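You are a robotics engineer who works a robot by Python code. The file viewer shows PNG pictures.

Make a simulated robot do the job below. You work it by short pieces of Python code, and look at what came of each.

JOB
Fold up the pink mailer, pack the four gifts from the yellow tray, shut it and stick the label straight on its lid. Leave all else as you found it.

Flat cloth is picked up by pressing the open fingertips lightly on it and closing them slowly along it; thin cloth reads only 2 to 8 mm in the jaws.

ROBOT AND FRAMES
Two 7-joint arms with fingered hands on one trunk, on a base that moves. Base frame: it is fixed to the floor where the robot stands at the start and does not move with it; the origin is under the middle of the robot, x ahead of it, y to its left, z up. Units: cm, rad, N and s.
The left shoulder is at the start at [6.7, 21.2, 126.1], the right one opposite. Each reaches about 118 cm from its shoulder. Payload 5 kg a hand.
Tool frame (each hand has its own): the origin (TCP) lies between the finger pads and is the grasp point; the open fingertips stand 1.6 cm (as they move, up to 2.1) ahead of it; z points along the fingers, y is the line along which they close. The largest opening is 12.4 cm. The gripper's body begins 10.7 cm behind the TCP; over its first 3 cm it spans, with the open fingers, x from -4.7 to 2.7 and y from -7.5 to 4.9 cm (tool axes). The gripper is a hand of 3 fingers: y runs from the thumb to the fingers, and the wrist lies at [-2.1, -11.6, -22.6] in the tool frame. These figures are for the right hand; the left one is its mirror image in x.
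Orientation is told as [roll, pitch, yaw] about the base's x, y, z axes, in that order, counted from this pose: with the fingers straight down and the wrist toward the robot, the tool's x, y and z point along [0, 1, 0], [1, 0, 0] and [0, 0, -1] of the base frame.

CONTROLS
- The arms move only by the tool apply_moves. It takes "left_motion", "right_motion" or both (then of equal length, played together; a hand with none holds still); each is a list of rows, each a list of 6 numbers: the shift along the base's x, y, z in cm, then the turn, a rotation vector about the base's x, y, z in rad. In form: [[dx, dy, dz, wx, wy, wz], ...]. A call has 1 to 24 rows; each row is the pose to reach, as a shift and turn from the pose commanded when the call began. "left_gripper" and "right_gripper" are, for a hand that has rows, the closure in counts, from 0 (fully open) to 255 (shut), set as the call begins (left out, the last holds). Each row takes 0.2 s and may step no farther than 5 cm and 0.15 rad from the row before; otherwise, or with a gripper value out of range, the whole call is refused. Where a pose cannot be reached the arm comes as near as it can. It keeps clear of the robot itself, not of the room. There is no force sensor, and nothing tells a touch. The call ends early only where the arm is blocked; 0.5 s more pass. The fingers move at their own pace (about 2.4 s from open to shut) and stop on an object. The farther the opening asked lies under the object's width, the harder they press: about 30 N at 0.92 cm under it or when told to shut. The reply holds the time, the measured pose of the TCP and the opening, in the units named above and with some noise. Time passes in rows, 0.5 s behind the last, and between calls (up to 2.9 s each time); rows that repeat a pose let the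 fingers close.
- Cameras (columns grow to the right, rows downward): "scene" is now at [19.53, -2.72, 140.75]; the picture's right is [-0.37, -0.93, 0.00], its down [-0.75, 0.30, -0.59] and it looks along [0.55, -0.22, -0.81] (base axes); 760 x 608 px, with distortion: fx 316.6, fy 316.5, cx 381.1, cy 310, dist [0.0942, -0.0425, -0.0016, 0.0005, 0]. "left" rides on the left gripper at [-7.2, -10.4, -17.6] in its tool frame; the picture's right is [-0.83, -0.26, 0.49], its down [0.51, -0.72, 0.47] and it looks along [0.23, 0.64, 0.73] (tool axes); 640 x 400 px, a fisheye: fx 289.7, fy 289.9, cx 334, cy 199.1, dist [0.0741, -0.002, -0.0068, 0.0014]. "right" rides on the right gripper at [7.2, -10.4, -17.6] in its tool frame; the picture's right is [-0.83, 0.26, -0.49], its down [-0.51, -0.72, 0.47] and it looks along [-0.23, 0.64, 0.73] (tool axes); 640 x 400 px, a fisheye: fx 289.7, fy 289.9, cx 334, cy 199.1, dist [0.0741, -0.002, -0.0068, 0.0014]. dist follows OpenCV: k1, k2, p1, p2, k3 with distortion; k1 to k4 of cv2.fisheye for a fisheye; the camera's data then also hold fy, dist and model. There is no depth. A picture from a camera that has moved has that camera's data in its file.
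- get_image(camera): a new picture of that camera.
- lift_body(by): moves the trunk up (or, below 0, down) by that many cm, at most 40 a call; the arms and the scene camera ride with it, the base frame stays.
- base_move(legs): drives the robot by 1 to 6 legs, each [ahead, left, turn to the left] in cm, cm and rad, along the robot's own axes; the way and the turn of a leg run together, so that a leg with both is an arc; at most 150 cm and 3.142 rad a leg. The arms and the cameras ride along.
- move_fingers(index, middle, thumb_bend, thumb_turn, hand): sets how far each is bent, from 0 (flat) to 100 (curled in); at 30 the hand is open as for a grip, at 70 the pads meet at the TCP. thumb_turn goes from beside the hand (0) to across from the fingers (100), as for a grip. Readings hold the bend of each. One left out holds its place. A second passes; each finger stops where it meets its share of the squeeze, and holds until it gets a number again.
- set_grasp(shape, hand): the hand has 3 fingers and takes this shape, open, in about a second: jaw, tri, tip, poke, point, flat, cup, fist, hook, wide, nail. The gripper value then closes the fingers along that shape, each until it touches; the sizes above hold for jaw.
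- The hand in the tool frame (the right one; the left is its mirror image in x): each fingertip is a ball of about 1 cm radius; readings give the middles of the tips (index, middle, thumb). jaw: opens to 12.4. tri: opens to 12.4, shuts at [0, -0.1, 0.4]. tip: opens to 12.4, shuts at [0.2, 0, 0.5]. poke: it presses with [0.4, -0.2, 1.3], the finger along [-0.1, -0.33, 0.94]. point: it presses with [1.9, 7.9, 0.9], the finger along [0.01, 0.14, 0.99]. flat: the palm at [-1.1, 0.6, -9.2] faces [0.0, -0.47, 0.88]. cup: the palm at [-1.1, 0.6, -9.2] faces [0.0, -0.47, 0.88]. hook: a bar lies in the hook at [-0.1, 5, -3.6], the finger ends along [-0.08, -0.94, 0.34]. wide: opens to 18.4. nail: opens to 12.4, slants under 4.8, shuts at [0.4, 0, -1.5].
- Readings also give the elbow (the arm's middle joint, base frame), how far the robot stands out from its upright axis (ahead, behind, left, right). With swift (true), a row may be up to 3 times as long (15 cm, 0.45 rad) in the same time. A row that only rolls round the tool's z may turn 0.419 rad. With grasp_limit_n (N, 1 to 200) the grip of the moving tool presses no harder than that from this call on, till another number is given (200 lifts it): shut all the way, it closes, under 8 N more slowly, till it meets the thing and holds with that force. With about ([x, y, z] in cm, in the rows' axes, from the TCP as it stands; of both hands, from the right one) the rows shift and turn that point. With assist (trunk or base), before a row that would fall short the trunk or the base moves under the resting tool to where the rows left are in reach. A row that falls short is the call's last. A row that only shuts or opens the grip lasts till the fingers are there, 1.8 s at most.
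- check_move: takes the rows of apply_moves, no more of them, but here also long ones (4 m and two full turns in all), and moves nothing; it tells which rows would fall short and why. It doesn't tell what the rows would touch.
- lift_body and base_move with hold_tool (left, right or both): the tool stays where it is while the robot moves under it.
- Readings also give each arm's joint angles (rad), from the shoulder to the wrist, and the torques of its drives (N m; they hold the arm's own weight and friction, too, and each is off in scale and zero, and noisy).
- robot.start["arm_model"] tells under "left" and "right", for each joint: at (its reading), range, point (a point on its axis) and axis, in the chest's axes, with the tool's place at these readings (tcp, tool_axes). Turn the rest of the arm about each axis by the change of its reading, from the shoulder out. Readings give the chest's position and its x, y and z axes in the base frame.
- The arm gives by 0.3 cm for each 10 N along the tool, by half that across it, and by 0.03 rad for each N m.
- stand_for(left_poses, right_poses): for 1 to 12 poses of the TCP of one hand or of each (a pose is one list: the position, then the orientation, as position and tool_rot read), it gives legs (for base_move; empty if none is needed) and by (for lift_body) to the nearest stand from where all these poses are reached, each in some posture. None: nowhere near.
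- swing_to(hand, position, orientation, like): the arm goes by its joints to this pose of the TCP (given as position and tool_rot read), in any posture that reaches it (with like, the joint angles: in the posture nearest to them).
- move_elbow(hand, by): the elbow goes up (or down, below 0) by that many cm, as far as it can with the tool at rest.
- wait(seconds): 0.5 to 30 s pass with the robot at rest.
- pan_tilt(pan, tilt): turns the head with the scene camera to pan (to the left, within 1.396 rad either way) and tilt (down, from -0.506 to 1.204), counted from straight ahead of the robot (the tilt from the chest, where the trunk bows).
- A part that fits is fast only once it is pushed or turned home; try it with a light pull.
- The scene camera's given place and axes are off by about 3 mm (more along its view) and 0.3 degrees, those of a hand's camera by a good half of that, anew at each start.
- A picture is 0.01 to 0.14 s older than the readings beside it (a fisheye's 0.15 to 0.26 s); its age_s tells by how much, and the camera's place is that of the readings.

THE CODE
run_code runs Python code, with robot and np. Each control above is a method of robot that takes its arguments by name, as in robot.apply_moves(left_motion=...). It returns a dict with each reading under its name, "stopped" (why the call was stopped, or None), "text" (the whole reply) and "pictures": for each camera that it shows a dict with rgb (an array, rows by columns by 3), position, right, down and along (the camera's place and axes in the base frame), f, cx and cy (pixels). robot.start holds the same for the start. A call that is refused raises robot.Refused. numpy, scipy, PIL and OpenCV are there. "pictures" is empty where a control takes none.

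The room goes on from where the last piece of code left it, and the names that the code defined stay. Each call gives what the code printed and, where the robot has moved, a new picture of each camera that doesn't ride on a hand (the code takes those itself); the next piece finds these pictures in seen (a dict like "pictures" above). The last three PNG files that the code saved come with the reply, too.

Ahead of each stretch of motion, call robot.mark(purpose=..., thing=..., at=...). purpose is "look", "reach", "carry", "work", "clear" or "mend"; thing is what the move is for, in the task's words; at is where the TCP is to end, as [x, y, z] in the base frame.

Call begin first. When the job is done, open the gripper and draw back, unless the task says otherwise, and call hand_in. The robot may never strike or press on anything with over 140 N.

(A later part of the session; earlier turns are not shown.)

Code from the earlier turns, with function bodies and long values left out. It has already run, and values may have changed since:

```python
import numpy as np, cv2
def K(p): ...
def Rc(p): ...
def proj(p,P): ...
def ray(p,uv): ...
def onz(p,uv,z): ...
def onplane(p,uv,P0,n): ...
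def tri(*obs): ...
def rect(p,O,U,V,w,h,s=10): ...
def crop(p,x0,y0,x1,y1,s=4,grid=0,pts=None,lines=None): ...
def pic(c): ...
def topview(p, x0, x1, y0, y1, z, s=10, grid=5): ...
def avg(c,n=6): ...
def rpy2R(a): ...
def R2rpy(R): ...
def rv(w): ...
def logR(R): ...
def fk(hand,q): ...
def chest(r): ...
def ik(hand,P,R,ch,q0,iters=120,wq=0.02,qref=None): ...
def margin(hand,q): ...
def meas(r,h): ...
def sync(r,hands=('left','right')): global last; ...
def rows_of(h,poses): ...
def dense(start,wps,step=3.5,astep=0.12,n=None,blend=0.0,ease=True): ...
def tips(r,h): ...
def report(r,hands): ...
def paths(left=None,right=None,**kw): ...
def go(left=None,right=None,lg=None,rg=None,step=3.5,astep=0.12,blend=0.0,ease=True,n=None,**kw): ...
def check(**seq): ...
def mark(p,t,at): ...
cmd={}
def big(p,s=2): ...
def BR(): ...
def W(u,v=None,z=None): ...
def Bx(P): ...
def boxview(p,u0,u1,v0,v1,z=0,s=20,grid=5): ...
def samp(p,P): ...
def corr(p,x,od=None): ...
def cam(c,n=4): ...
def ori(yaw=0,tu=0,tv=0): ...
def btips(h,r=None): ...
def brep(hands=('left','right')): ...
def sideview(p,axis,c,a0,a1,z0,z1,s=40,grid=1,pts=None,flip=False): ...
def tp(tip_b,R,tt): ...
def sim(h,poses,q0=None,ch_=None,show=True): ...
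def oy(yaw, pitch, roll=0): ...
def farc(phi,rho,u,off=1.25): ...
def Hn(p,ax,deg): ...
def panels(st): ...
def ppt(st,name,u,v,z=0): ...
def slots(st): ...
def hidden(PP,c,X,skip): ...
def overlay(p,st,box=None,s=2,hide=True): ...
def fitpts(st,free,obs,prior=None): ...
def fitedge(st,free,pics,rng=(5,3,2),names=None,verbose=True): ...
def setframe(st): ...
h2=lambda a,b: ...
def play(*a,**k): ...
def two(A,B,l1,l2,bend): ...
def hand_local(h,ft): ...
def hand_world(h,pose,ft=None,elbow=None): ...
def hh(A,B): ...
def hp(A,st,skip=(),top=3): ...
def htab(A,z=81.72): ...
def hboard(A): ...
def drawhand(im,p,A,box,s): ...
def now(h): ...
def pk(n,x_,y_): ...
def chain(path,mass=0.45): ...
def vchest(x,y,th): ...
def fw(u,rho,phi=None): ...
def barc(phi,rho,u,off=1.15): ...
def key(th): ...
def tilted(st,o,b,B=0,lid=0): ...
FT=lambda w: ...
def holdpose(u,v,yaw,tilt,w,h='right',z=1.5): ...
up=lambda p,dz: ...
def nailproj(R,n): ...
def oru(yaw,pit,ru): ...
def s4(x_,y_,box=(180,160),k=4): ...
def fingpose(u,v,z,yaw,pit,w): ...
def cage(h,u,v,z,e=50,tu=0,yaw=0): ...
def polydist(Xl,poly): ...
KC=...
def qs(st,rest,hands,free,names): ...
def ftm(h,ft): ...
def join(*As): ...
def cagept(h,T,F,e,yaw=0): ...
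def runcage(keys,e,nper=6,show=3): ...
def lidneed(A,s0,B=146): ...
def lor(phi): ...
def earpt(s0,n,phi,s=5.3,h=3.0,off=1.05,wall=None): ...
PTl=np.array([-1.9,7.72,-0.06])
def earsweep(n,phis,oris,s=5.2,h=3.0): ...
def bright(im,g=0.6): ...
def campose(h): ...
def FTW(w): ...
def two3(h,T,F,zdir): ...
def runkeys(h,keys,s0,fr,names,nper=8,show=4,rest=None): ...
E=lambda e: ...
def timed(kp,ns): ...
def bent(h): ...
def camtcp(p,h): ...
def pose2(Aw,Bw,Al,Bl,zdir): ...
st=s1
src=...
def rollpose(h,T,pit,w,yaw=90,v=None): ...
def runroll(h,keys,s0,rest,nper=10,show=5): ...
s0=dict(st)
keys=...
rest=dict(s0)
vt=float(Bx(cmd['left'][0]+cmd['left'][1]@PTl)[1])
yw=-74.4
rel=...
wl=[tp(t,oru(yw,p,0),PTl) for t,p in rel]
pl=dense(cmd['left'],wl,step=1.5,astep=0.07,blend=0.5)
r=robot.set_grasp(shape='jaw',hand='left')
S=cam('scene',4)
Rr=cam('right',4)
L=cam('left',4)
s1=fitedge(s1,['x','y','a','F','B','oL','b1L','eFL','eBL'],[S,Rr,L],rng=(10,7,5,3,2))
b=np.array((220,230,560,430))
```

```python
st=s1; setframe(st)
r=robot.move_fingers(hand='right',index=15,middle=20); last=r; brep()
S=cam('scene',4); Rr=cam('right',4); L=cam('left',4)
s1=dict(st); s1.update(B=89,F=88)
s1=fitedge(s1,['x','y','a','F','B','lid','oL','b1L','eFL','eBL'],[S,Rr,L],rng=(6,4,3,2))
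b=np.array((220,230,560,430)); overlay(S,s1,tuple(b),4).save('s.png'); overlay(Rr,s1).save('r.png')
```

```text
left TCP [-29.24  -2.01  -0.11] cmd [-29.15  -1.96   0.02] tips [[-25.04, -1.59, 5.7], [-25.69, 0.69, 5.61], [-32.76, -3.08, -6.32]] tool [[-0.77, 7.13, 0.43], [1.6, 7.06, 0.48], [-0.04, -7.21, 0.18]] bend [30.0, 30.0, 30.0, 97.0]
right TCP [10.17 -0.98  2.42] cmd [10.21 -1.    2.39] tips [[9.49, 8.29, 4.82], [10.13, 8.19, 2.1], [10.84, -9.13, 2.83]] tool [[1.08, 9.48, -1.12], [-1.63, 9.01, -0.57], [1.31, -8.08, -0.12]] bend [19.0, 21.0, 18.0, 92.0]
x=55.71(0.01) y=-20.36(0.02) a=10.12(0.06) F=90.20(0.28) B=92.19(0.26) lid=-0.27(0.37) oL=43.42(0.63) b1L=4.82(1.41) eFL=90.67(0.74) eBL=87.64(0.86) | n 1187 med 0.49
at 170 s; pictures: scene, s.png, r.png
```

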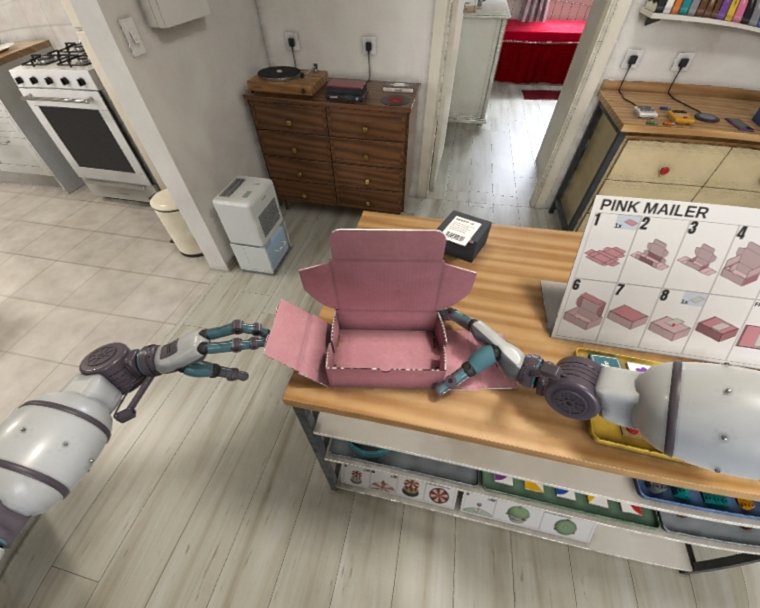

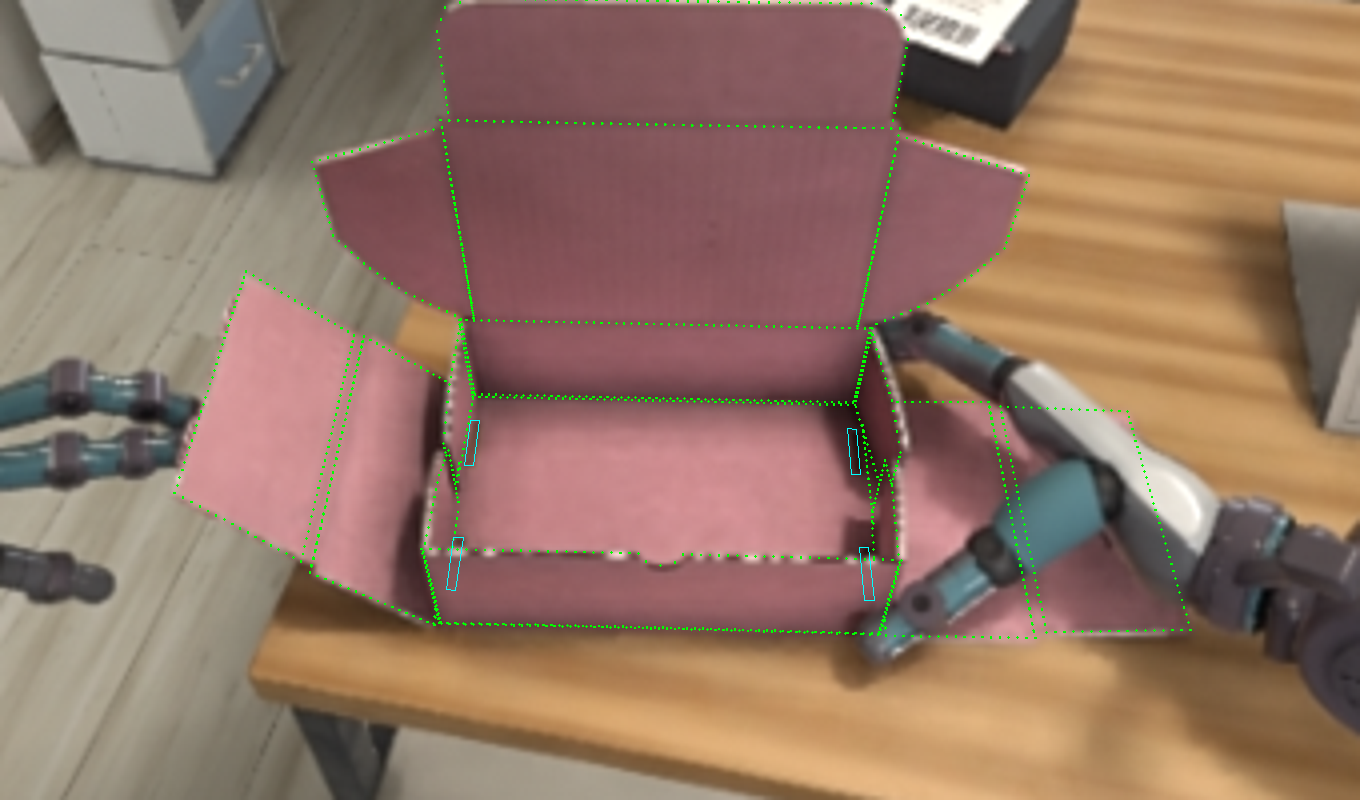

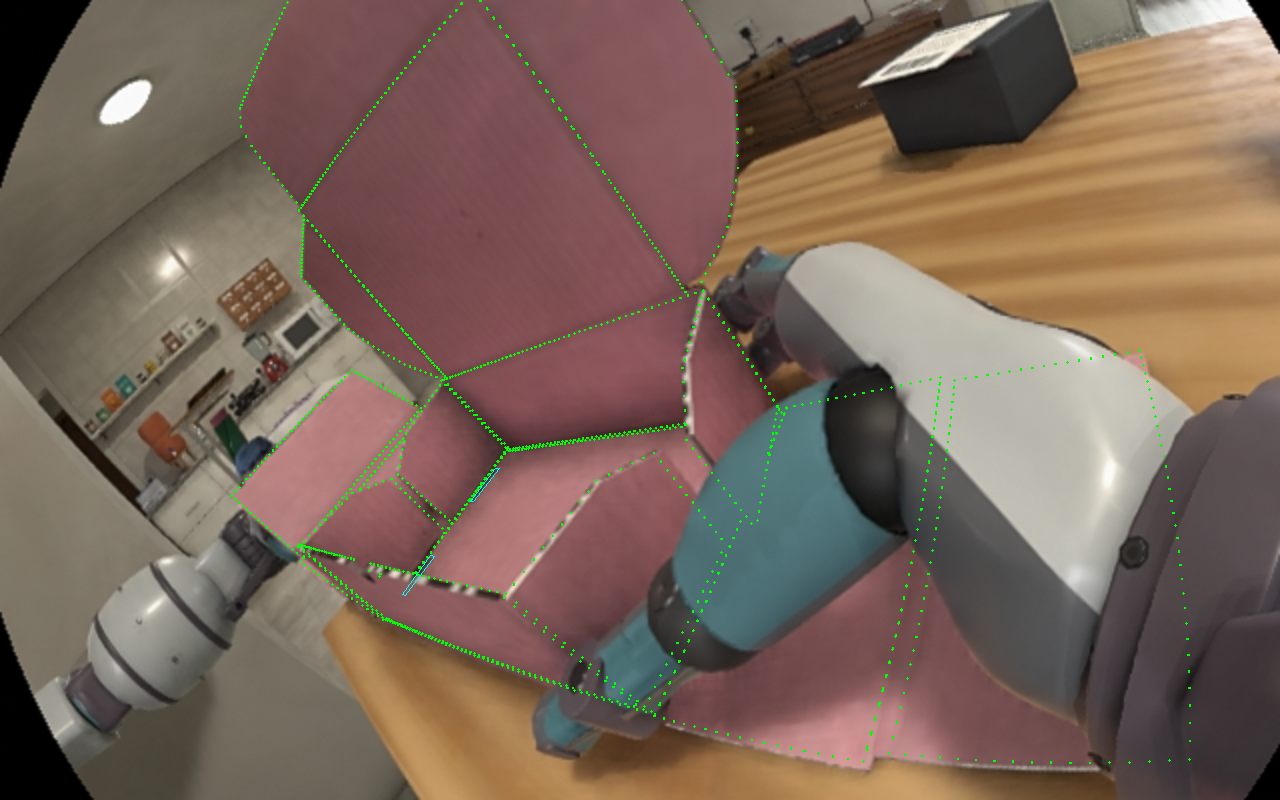

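```python
st=s1; setframe(st)
r=robot.move_fingers(hand='right',index=12,middle=15); last=r; brep(['right'])
S=cam('scene',4); Rr=cam('right',4); L=cam('left',4)
s1=dict(st); s1.update(B=89.5,F=89)
s1=fitedge(s1,['x','y','a','F','B','lid','oL','b1L','eFL','eBL'],[S,Rr,L],rng=(6,4,3,2)); print(bent('right'))
```

```text
right TCP [10.37 -0.61  2.44] cmd [10.36 -0.63  2.39] tips [[10.28, 9.5, 5.41], [9.96, 8.37, 2.15], [10.86, -9.02, 2.81]] tool [[1.31, 10.32, -1.7], [-1.35, 8.89, -0.01], [1.31, -8.33, -0.13]] bend [12.0, 22.0, 19.0, 92.0]
x=55.50(0.01) y=-20.75(0.01) a=11.00(0.06) F=89.47(0.26) B=87.75(0.28) lid=-0.69(0.42) oL=42.59(0.51) b1L=4.44(1.22) eFL=89.94(0.75) eBL=85.65(0.60) | n 1227 med 0.47
[[10.2, 9.5, 5.5], [9.9, 8.3, 2.2], [10.9, -9.1, 2.9]]
at 171 s; pictures: scene
```

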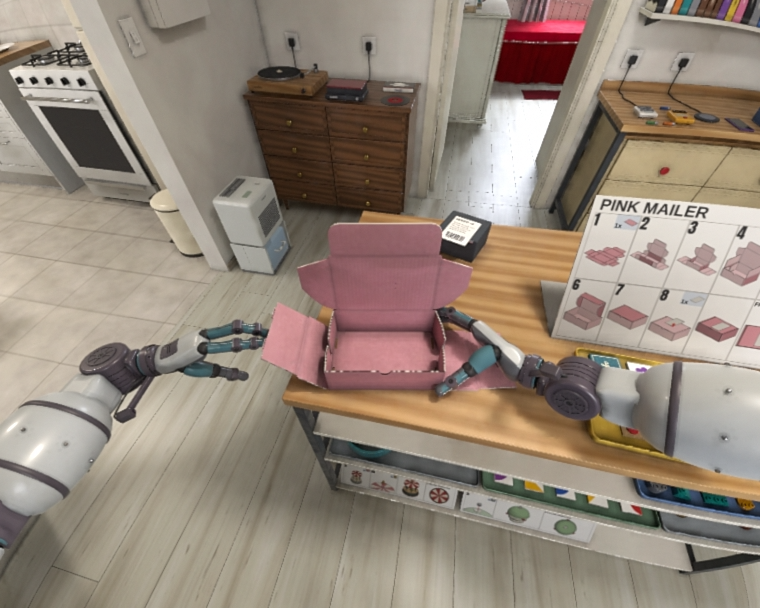

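```python
st=s1; setframe(st)
keys=[(28.0,1.2,58,5.0,77,-1.7),(24.5,3.3,58,5.0,78,-1.7),(19.3,5.4,59,5.0,79,-1.6),(12.85,5.2,58,5.0,82,-1.2),(12.8,4.9,35,5.0,86,-.7),(12.8,4.6,14,5.0,90,-.4),(12.75,3.4,0,0.9,90,-.4)]
s0=dict(st); rest=dict(st)
o=runroll('left',keys,s0,rest,nper=16,show=8)
kp=[cmd['left']]+[rollpose('left',k[:2],*k[2:]) for k in keys]
pl=timed(kp[:5],[6,3,3,5]); o=sim('left',pl+timed(kp[4:],[5,5,4])); r=check(left=pl)
```

```text
k 0.0 [43, 4, 1] rho 5.6 [-24.1   7.1] [] (7.9, 'thumb') [(11.4, 'middle', 'dL')]
k 0.5 [43, 4, 1] rho 5.2 [-22.3   8.2] [] (6.5, 'thumb') [(9.8, 'middle', 'dL')]
k 1.0 [47, 8, 4] rho 4.6 [-20.6   9.2] [] (5.4, 'thumb') [(8.4, 'middle', 'dL')]
k 1.5 [56, 11, 7] rho 3.9 [-18.   10.3] [('iL', 'index', 10, 0.5)] (4.3, 'thumb') [(6.6, 'index', 'eFL')]
k 2.0 [66, 17, 12] rho 3.9 [-15.5  11.4] [('iL', 'index', 10, 0.8)] (4.5, 'thumb') [(5.2, 'index', 'eFL')]
k 2.5 [77, 26, 20] rho 3.3 [-12.2  11.3] [('iL', 'index', 10, 1.5)] (4.1, 'thumb') [(3.5, 'index', 'eFL')]
k 3.0 [89, 33, 27] rho 3.7 [-9.  11.1] [('oL', 'thumb', 32, 3.6)] (4.0, 'thumb') [(0.4, 'thumb', 'eFL')]
k 3.5 [89, 40, 34] rho 3.9 [-7.8 10.1] [('oL', 'thumb', 32, 1.5), ('iL', 'index', 10, 1.7)] (4.2, 'thumb') [(0.3, 'thumb', 'eFL')]
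k 4.0 [89, 49, 43] rho 4.2 [-6.9  8.9] [('oL', 'thumb', 32, 2.2), ('iL', 'index', 10, 0.6), ('iL', 'middle', 21, 1.3)] (4.0, 'thumb') [(0.3, 'thumb', 'eFL')]
k 4.5 [89, 56, 50] rho 4.7 [-6.3  7.6] [('oL', 'thumb', 32, 2.8), ('iL', 'middle', 21, 1.9)] (3.9, 'thumb') [(0.3, 'thumb', 'eBL')]
k 5.0 [89, 62, 57] rho 5.3 [-5.9  6.2] [('oL', 'thumb', 32, 3.3), ('iL', 'index', 10, 0.7), ('iL', 'middle', 21, 1.1)] (3.7, 'thumb') [(0.2, 'thumb', 'eBL')]
k 5.5 [89, 76, 72] rho 4.4 [-7.8  4.5] [('oL', 'thumb', 32, 5.8), ('iL', 'index', 10, 1.2), ('iL', 'middle', 21, 1.5)] (3.1, 'thumb') [(0.2, 'thumb', 'eBL')]
k 6.0 [88, 89, 88] rho 4.3 [-9.8  3.3] [('oL', 'thumb', 32, 8.5), ('iL', 'index', 10, 1.6), ('iL', 'middle', 21, 1.7)] (2.5, 'thumb') [(0.1, 'thumb', 'eBL')]
left maxerr 0.0 min margins [1.58 1.15 1.64 0.52 0.35 0.76 1.28] elbow end [  6. -58. 103.] min z 91.0
every row is in reach
left fingertips at the last pose, as now bent (base frame): [[48.7, -23.5, 96.3], [48.0, -21.2, 96.2], [41.2, -25.3, 84.3]]
at 171 s; pictures: scene
```

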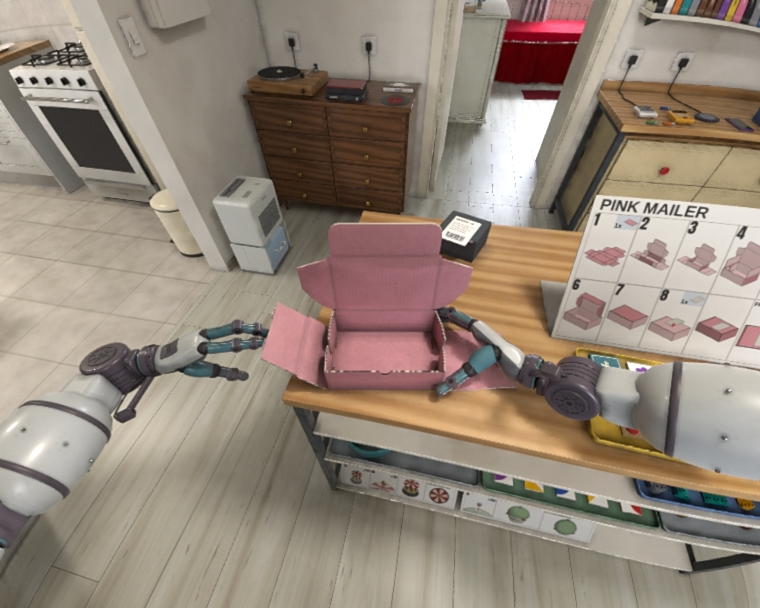

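```python
mark('work','pink mailer: roll the left side wall over the ears',pl[-1][0]); r=play(left=pl,lg=152)
S=cam('scene',4); Rr=cam('right',4); L=cam('left',4); brep()
s1=dict(st); s1.update(oL=89,b1L=33,b2L=28,eFL=90,eBL=90)
s1=fitedge(s1,['x','y','a','F','B','oL','b1L','b2L'],[S,Rr,L],rng=(8,5,3,2))
b=np.array((220,230,560,430)); overlay(S,s1,tuple(b),4).save('s.png'); overlay(Rr,s1).save('r.png');overlay(L,s1).save('l.png')
```

```text
left P [ 44.77 -24.24  90.61] rpy [  0.1 -58.3  18.9] err [ 0.17 -0.37  0.23] [ 0.1 -0.2  0. ] w 5.07 elb [ 12. -74.  91.] marg 0.5
left TCP [-11.2   -1.38   8.69] cmd [-11.3   -0.98   8.46] tips [[-8.82, -1.97, 11.29], [-9.19, 0.48, 11.4], [-12.85, -1.6, 5.46]] tool [[-0.91, 3.41, 0.56], [1.56, 3.49, 0.49], [0.01, -3.62, 0.28]] bend [54.0, 54.0, 53.0, 100.0]
right TCP [10.53 -0.65  2.52] cmd [10.64 -0.45  2.39] tips [[10.59, 9.47, 5.45], [10.53, 9.13, 2.19], [10.99, -9.07, 2.84]] tool [[1.31, 10.32, -1.7], [-1.58, 9.65, -0.3], [1.21, -8.35, -0.18]] bend [12.0, 18.0, 17.0, 93.0]
x=56.19(0.01) y=-20.71(0.01) a=11.90(0.05) F=89.09(0.28) B=87.40(0.08) oL=91.84(0.29) b1L=9.43(4.12) b2L=31.53(4.11) | n 1171 med 0.48
at 175 s; pictures: scene, s.png, r.png, l.png
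```

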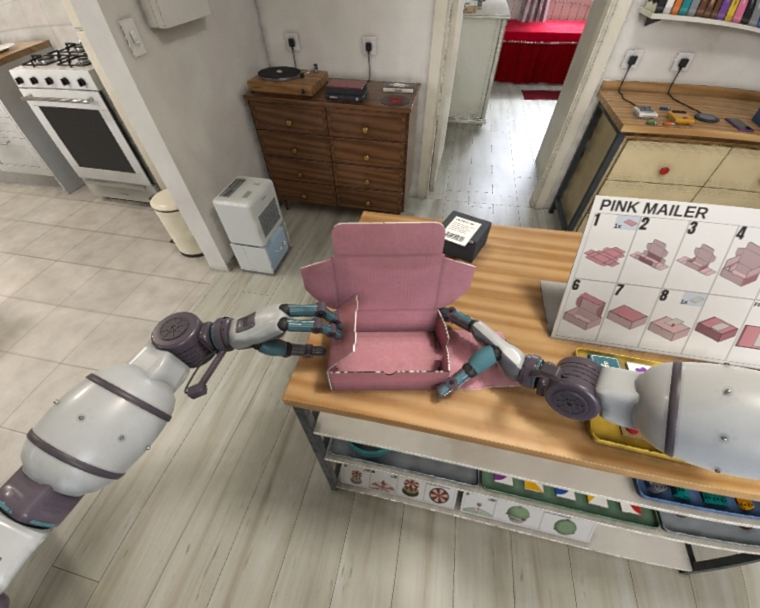

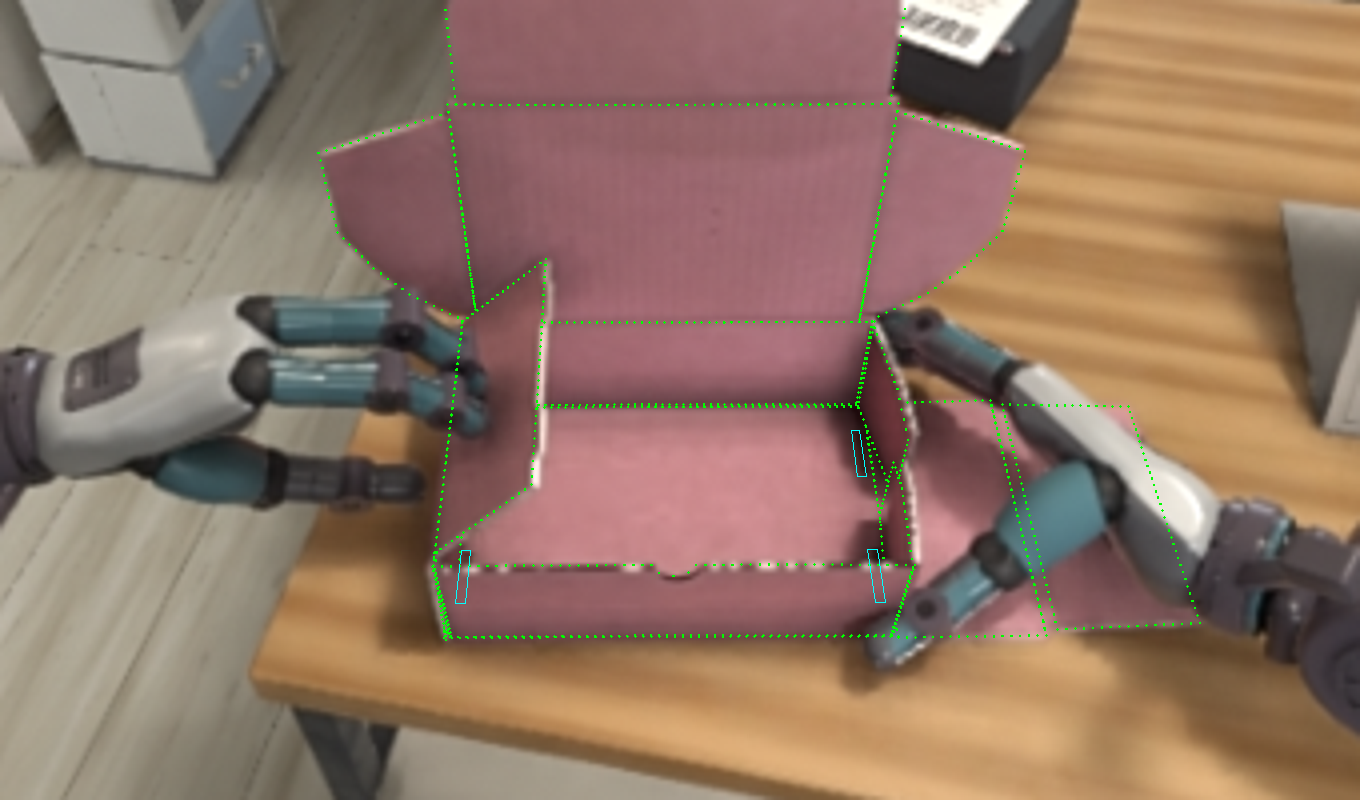

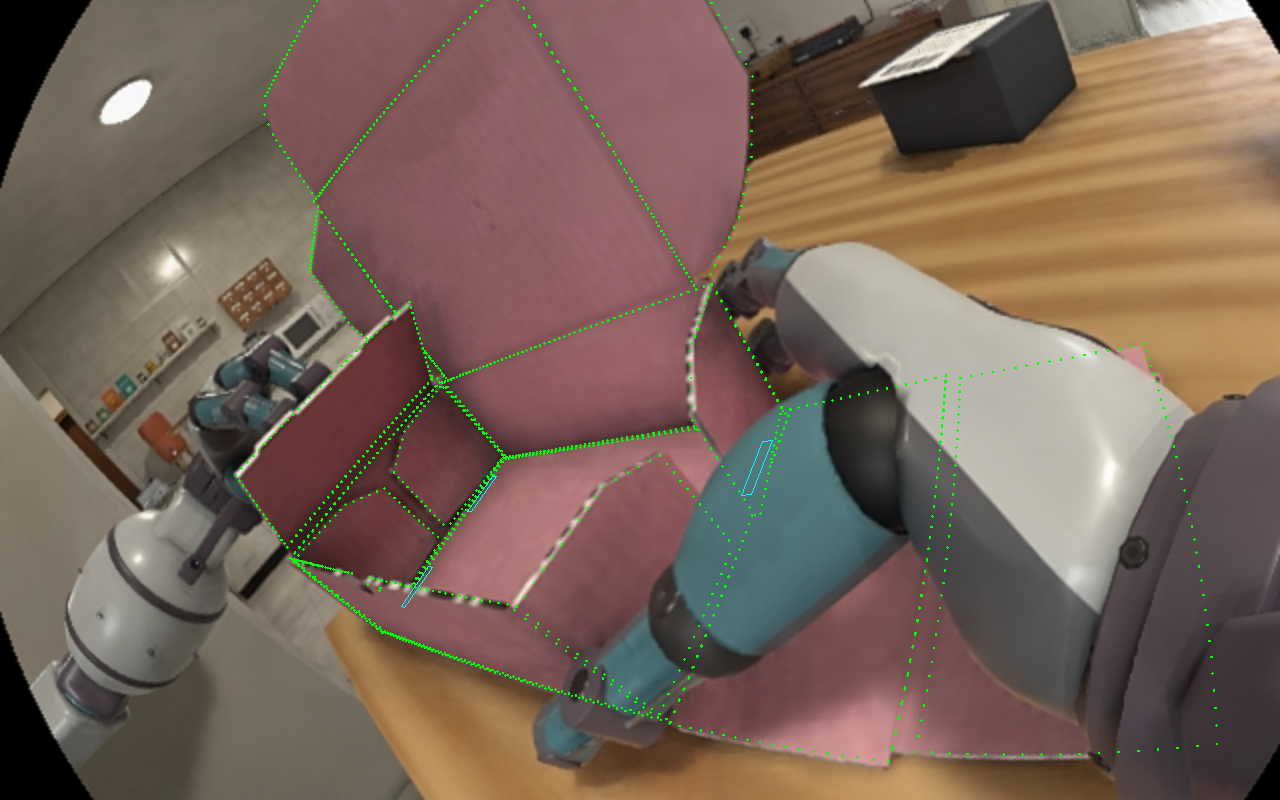

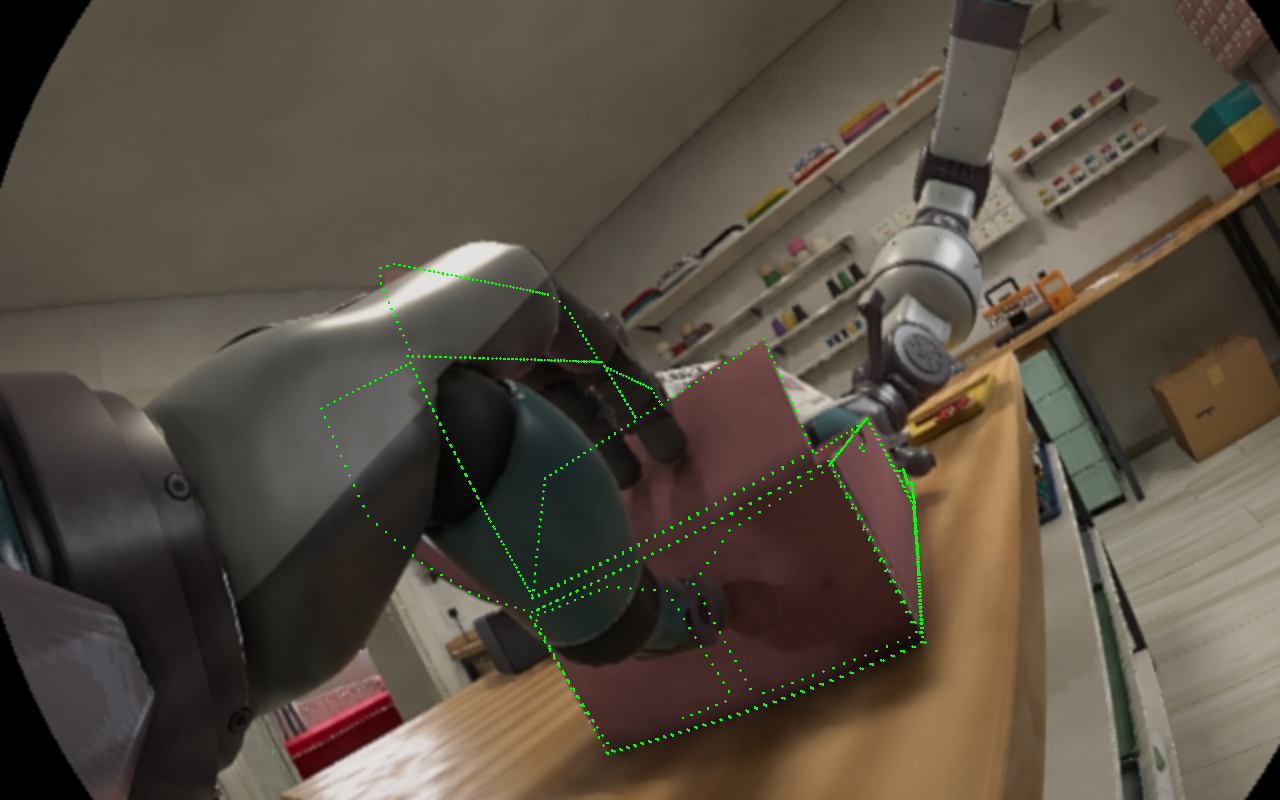

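```python
st=s1; setframe(st); brep(['left'])
k2=[(12.85,5.0,48,5.0,84,-1.0),(12.8,4.7,34,5.0,87,-.5),(12.8,4.4,14,5.0,90,-.2)]
kp=[cmd['left']]+[rollpose('left',k[:2],*k[2:]) for k in k2]
pl=timed(kp,[3,3,5])
mark('work','pink mailer: roll the left side wall over the ears',pl[-1][0]); r=play(left=pl)
S=cam('scene',4); Rr=cam('right',4); L=cam('left',4); brep()
s1=dict(st); s1.update(oL=89,b1L=55,b2L=65)
s1=fitedge(s1,['x','y','a','F','B','oL','b1L','b2L'],[S,Rr,L],rng=(8,5,3,2))
b=np.array((220,230,560,430)); overlay(S,s1,tuple(b),4).save('s.png'); overlay(Rr,s1).save('r.png');overlay(L,s1).save('l.png')
```

```text
left TCP [-11.9   -1.1    8.69] cmd [-11.99  -0.7    8.46] tips [[-9.54, -1.72, 11.29], [-9.86, 0.73, 11.4], [-13.56, -1.29, 5.46]] tool [[-0.91, 3.41, 0.56], [1.56, 3.49, 0.49], [0.01, -3.62, 0.28]] bend [54.0, 54.0, 53.0, 100.0]
left P [ 47.09 -23.    87.69] rpy [  0.3 -14.5  11.9] err [ 0.06 -0.15  0.11] [ 0.4 -0.4  0. ] w 5.12 elb [  6. -61. 101.] marg 0.53
left TCP [-9.38 -0.36  5.77] cmd [-9.4  -0.2   5.66] tips [[-5.93, -1.27, 6.08], [-5.91, 1.17, 6.27], [-12.81, -0.35, 4.59]] tool [[-0.91, 3.41, 0.56], [1.53, 3.48, 0.39], [0.01, -3.62, 0.28]] bend [53.0, 54.0, 53.0, 100.0]
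right TCP [ 9.81 -0.69  2.53] cmd [ 9.94 -0.51  2.39] tips [[10.13, 9.46, 5.33], [9.83, 9.27, 2.33], [10.19, -9.06, 2.82]] tool [[1.13, 10.33, -1.73], [-1.44, 9.86, -0.22], [1.16, -8.3, -0.23]] bend [12.0, 17.0, 19.0, 93.0]
x=56.07(0.02) y=-20.68(0.02) a=12.50(0.06) F=89.09(0.27) B=89.22(0.08) oL=89.27(0.23) b1L=86.87(2.99) b2L=37.80(3.31) | n 1087 med 0.37
at 178 s; pictures: scene, s.png, r.png, l.png
```

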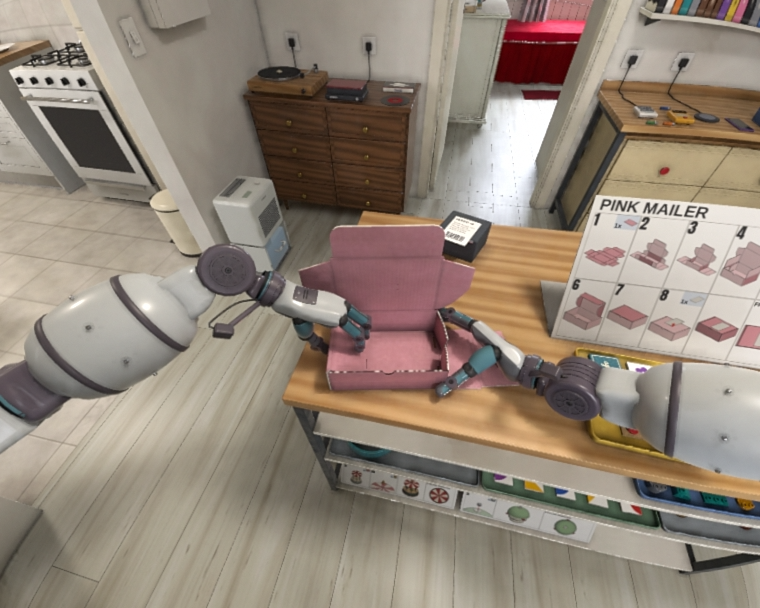

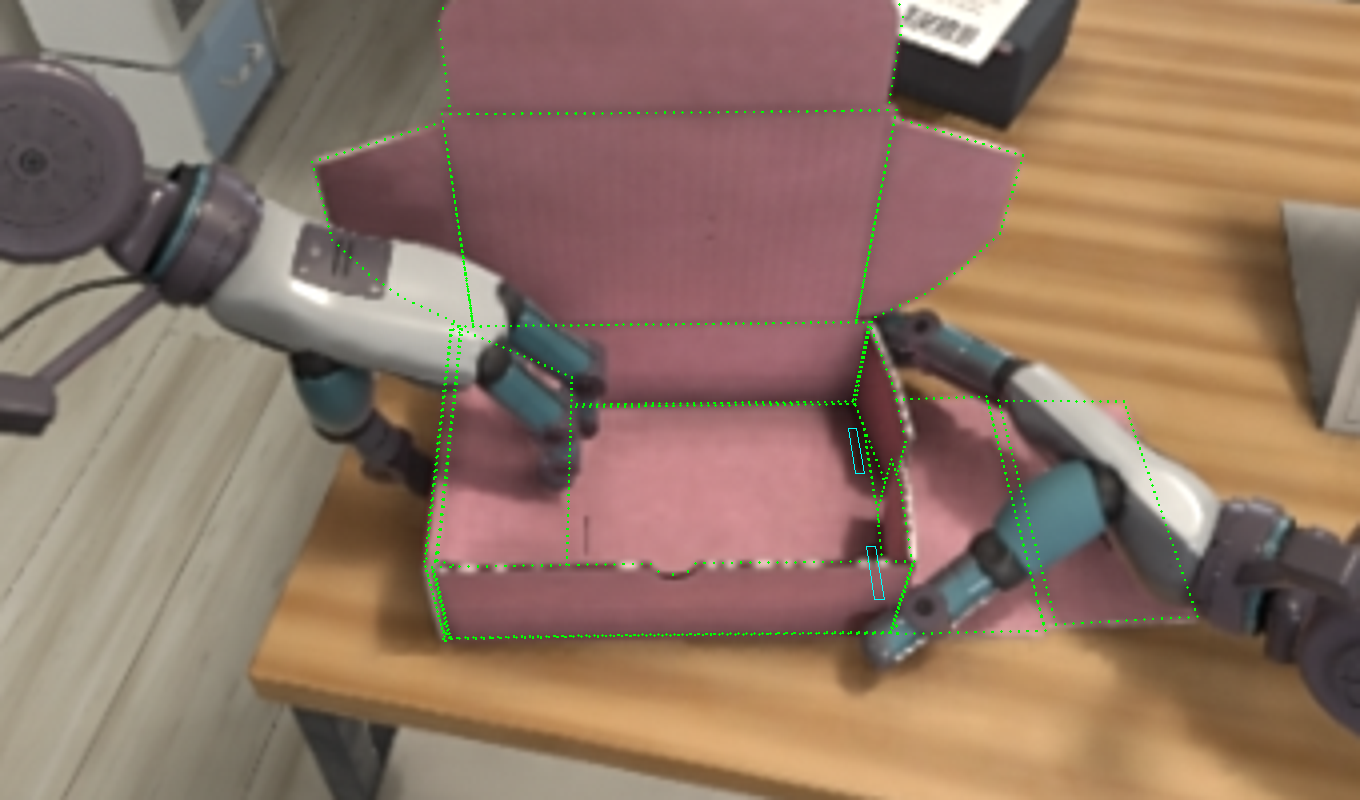

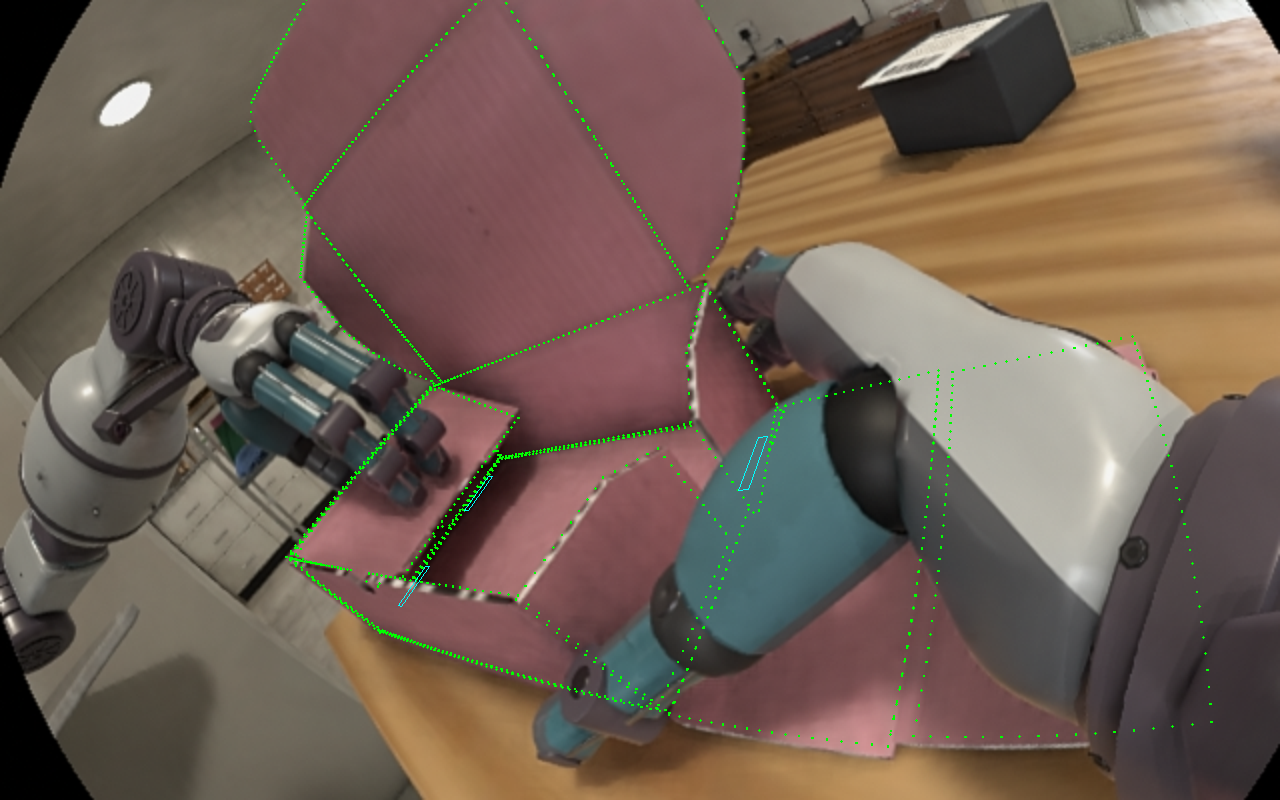

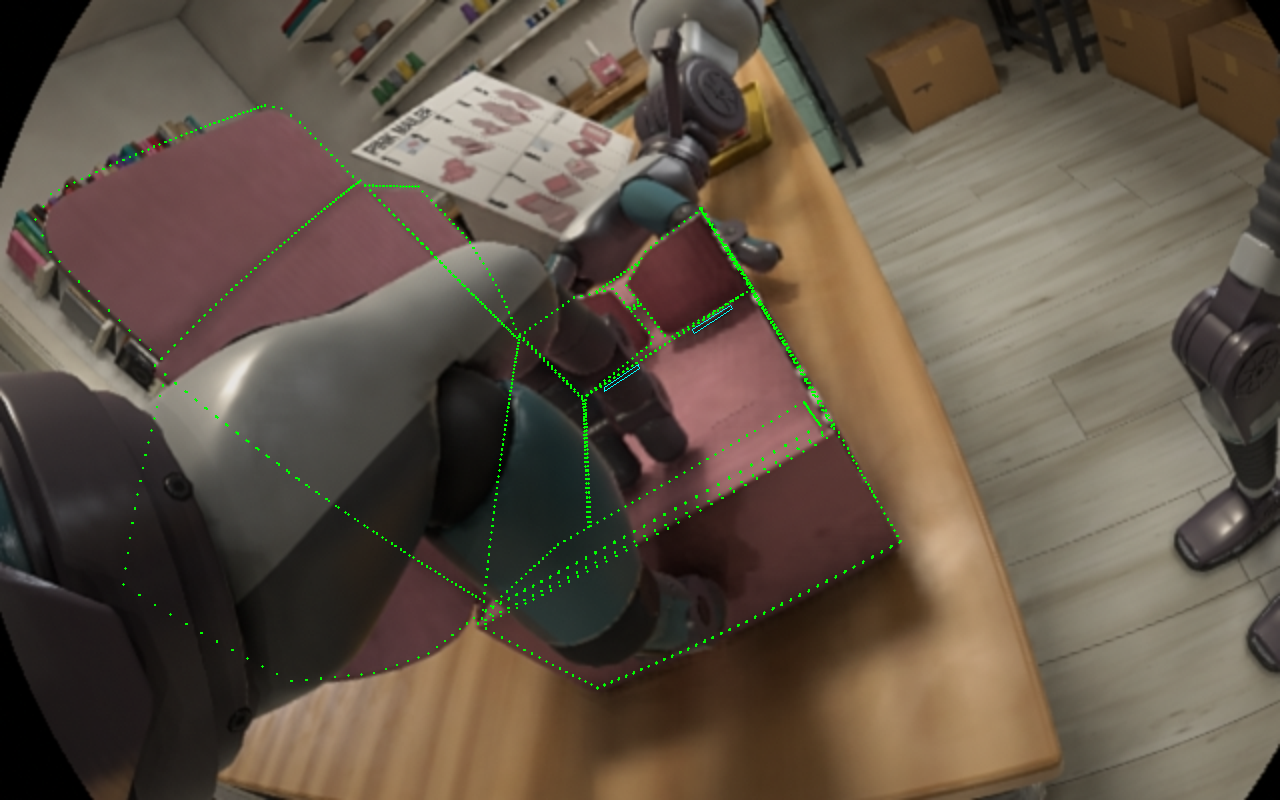

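```python
import inspect, os
st=s1; setframe(st)
print(st)
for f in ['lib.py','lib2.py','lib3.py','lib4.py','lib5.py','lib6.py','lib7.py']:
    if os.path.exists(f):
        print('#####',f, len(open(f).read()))
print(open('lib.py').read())
```

```text
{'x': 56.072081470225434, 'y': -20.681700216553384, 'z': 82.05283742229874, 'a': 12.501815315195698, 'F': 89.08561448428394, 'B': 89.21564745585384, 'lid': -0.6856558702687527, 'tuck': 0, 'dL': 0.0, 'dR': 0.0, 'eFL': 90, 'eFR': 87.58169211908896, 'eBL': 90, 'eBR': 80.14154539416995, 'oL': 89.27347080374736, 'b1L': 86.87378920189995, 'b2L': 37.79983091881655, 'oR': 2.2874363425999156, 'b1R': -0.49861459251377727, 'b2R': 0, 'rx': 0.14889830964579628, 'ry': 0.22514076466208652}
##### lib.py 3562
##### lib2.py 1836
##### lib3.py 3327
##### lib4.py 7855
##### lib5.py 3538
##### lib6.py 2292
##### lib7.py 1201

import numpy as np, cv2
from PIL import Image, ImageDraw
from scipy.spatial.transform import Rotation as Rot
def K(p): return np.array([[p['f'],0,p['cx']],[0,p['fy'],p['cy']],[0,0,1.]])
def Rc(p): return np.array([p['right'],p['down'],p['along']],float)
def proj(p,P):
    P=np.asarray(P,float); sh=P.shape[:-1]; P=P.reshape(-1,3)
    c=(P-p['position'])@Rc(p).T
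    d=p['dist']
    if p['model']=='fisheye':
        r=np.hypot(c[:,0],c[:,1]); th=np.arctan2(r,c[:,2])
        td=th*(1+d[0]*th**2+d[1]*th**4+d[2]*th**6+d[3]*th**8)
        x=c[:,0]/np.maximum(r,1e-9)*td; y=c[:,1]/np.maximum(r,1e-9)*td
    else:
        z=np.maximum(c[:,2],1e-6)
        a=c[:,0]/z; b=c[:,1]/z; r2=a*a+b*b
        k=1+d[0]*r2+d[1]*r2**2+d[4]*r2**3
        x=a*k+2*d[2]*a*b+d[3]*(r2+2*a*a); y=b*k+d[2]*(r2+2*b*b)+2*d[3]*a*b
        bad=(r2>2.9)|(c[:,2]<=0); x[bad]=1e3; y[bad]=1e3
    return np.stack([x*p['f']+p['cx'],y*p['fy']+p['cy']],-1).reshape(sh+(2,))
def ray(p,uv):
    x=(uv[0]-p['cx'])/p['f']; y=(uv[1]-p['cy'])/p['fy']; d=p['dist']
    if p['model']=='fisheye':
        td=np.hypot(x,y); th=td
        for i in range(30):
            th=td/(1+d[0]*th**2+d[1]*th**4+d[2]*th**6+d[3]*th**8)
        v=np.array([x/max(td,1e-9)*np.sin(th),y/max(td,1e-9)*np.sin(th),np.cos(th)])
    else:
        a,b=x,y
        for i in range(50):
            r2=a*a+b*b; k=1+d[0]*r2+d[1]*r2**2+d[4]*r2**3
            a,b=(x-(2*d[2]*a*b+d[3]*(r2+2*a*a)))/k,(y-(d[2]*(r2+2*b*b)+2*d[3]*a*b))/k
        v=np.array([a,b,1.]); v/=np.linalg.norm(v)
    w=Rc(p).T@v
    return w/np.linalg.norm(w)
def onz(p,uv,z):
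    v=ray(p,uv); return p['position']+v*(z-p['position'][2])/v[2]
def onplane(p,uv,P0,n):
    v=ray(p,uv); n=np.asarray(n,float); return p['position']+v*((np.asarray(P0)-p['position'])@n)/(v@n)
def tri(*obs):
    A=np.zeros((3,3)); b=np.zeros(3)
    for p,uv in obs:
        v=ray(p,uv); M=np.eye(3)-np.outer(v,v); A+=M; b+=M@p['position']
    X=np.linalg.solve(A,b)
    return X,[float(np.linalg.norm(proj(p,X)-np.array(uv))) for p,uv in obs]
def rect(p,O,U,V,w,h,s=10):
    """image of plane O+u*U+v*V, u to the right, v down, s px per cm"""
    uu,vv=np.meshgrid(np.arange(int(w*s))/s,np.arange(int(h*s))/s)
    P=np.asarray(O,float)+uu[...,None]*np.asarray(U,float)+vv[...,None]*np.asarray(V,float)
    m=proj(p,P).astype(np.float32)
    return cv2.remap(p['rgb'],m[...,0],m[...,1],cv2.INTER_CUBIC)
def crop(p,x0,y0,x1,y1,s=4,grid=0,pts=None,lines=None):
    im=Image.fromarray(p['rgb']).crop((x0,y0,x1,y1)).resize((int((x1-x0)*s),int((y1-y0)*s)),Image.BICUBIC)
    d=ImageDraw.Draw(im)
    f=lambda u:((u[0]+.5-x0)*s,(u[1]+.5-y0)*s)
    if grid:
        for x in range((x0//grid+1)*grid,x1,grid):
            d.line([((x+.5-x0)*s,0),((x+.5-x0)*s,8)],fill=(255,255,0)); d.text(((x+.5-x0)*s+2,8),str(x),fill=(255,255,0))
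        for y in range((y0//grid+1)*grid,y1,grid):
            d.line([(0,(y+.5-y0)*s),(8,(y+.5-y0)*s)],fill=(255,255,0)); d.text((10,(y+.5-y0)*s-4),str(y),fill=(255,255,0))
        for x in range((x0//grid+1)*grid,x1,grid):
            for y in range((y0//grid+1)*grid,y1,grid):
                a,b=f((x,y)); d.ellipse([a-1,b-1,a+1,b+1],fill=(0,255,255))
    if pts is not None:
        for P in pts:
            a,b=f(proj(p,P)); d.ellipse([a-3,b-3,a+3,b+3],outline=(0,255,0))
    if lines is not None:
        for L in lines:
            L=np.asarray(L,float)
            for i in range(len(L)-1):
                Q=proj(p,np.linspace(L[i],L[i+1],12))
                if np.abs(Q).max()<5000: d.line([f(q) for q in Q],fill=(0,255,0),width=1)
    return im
at 178 s; pictures: none, as the robot has not moved
```

```python
print(cmd, last['text'])
ps=cam('scene'); pl=cam('left'); pr=cam('right')
big(ps,2).save('a.png'); big(pl,2).save('b.png'); big(pr,2).save('c.png')
```

```text
{'left': (array([ 47.030366  , -22.84680109,  87.57903711]), array([[-0.20614799,  0.94945457,  0.23672561],
       [ 0.97852083,  0.20002452,  0.04987171],
       [-0.        ,  0.2419219 , -0.97029573]])), 'right': (array([ 66.02616024, -19.15823487,  84.30740824]), array([[-0.37013174, -0.28342552, -0.88468778],
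       [-0.20891698,  0.95332365, -0.21800849],
       [ 0.90518296,  0.10413444, -0.41206775]]))} time: 177.8
left_position: [47.09, -23.0, 87.69]
left_tool_rot: [0.006, -0.253, 0.207]
left_gripper_width: 5.12
left_shape: jaw
left_bend: [53.0, 54.0, 53.0, 100.0]
left_fingertips: [[-0.91, 3.41, 0.56], [1.53, 3.48, 0.39], [0.01, -3.62, 0.28]]
left_joint angles: [1.08, 0.869, -0.82, 1.984, 1.665, -1.068, -0.824]
left_joint torques: [31.88, 21.13, 17.81, 5.29, 1.06, 0.6, -0.1]
left_elbow: [5.82, -61.22, 101.17]
right_position: [65.93, -19.37, 84.45]
right_tool_rot: [1.145, -0.103, 1.856]
right_gripper_width: 17.22
right_shape: fingers
right_bend: [12.0, 17.0, 19.0, 93.0]
right_fingertips: [[1.13, 10.33, -1.73], [-1.44, 9.86, -0.22], [1.16, -8.3, -0.23]]
right_joint angles: [1.33, 1.173, -1.609, 2.012, 1.192, 0.199, 1.044]
right_joint torques: [32.13, 12.62, 11.77, 4.88, -0.25, 1.54, -0.3]
right_elbow: [124.54, -42.79, 111.82]
left joints allow a turn about the tool's z of: [2.793, -2.269]
trunk travel left (down, up): [-45.3, 11.1]
robot x, y, heading: [66.37, -77.93, 1.765]
stands out: [69.3, 26.0, 65.6, 72.1]
chest position: [65.52, -73.22, 126.82]
chest axes: [[-0.1749, 0.8861, -0.4293], [-0.9811, -0.1936, 0.0001], [-0.0831, 0.4212, 0.9032]]
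head pan, tilt: [0.0, 0.852]
at 178 s; pictures: a.png, b.png, c.png
```

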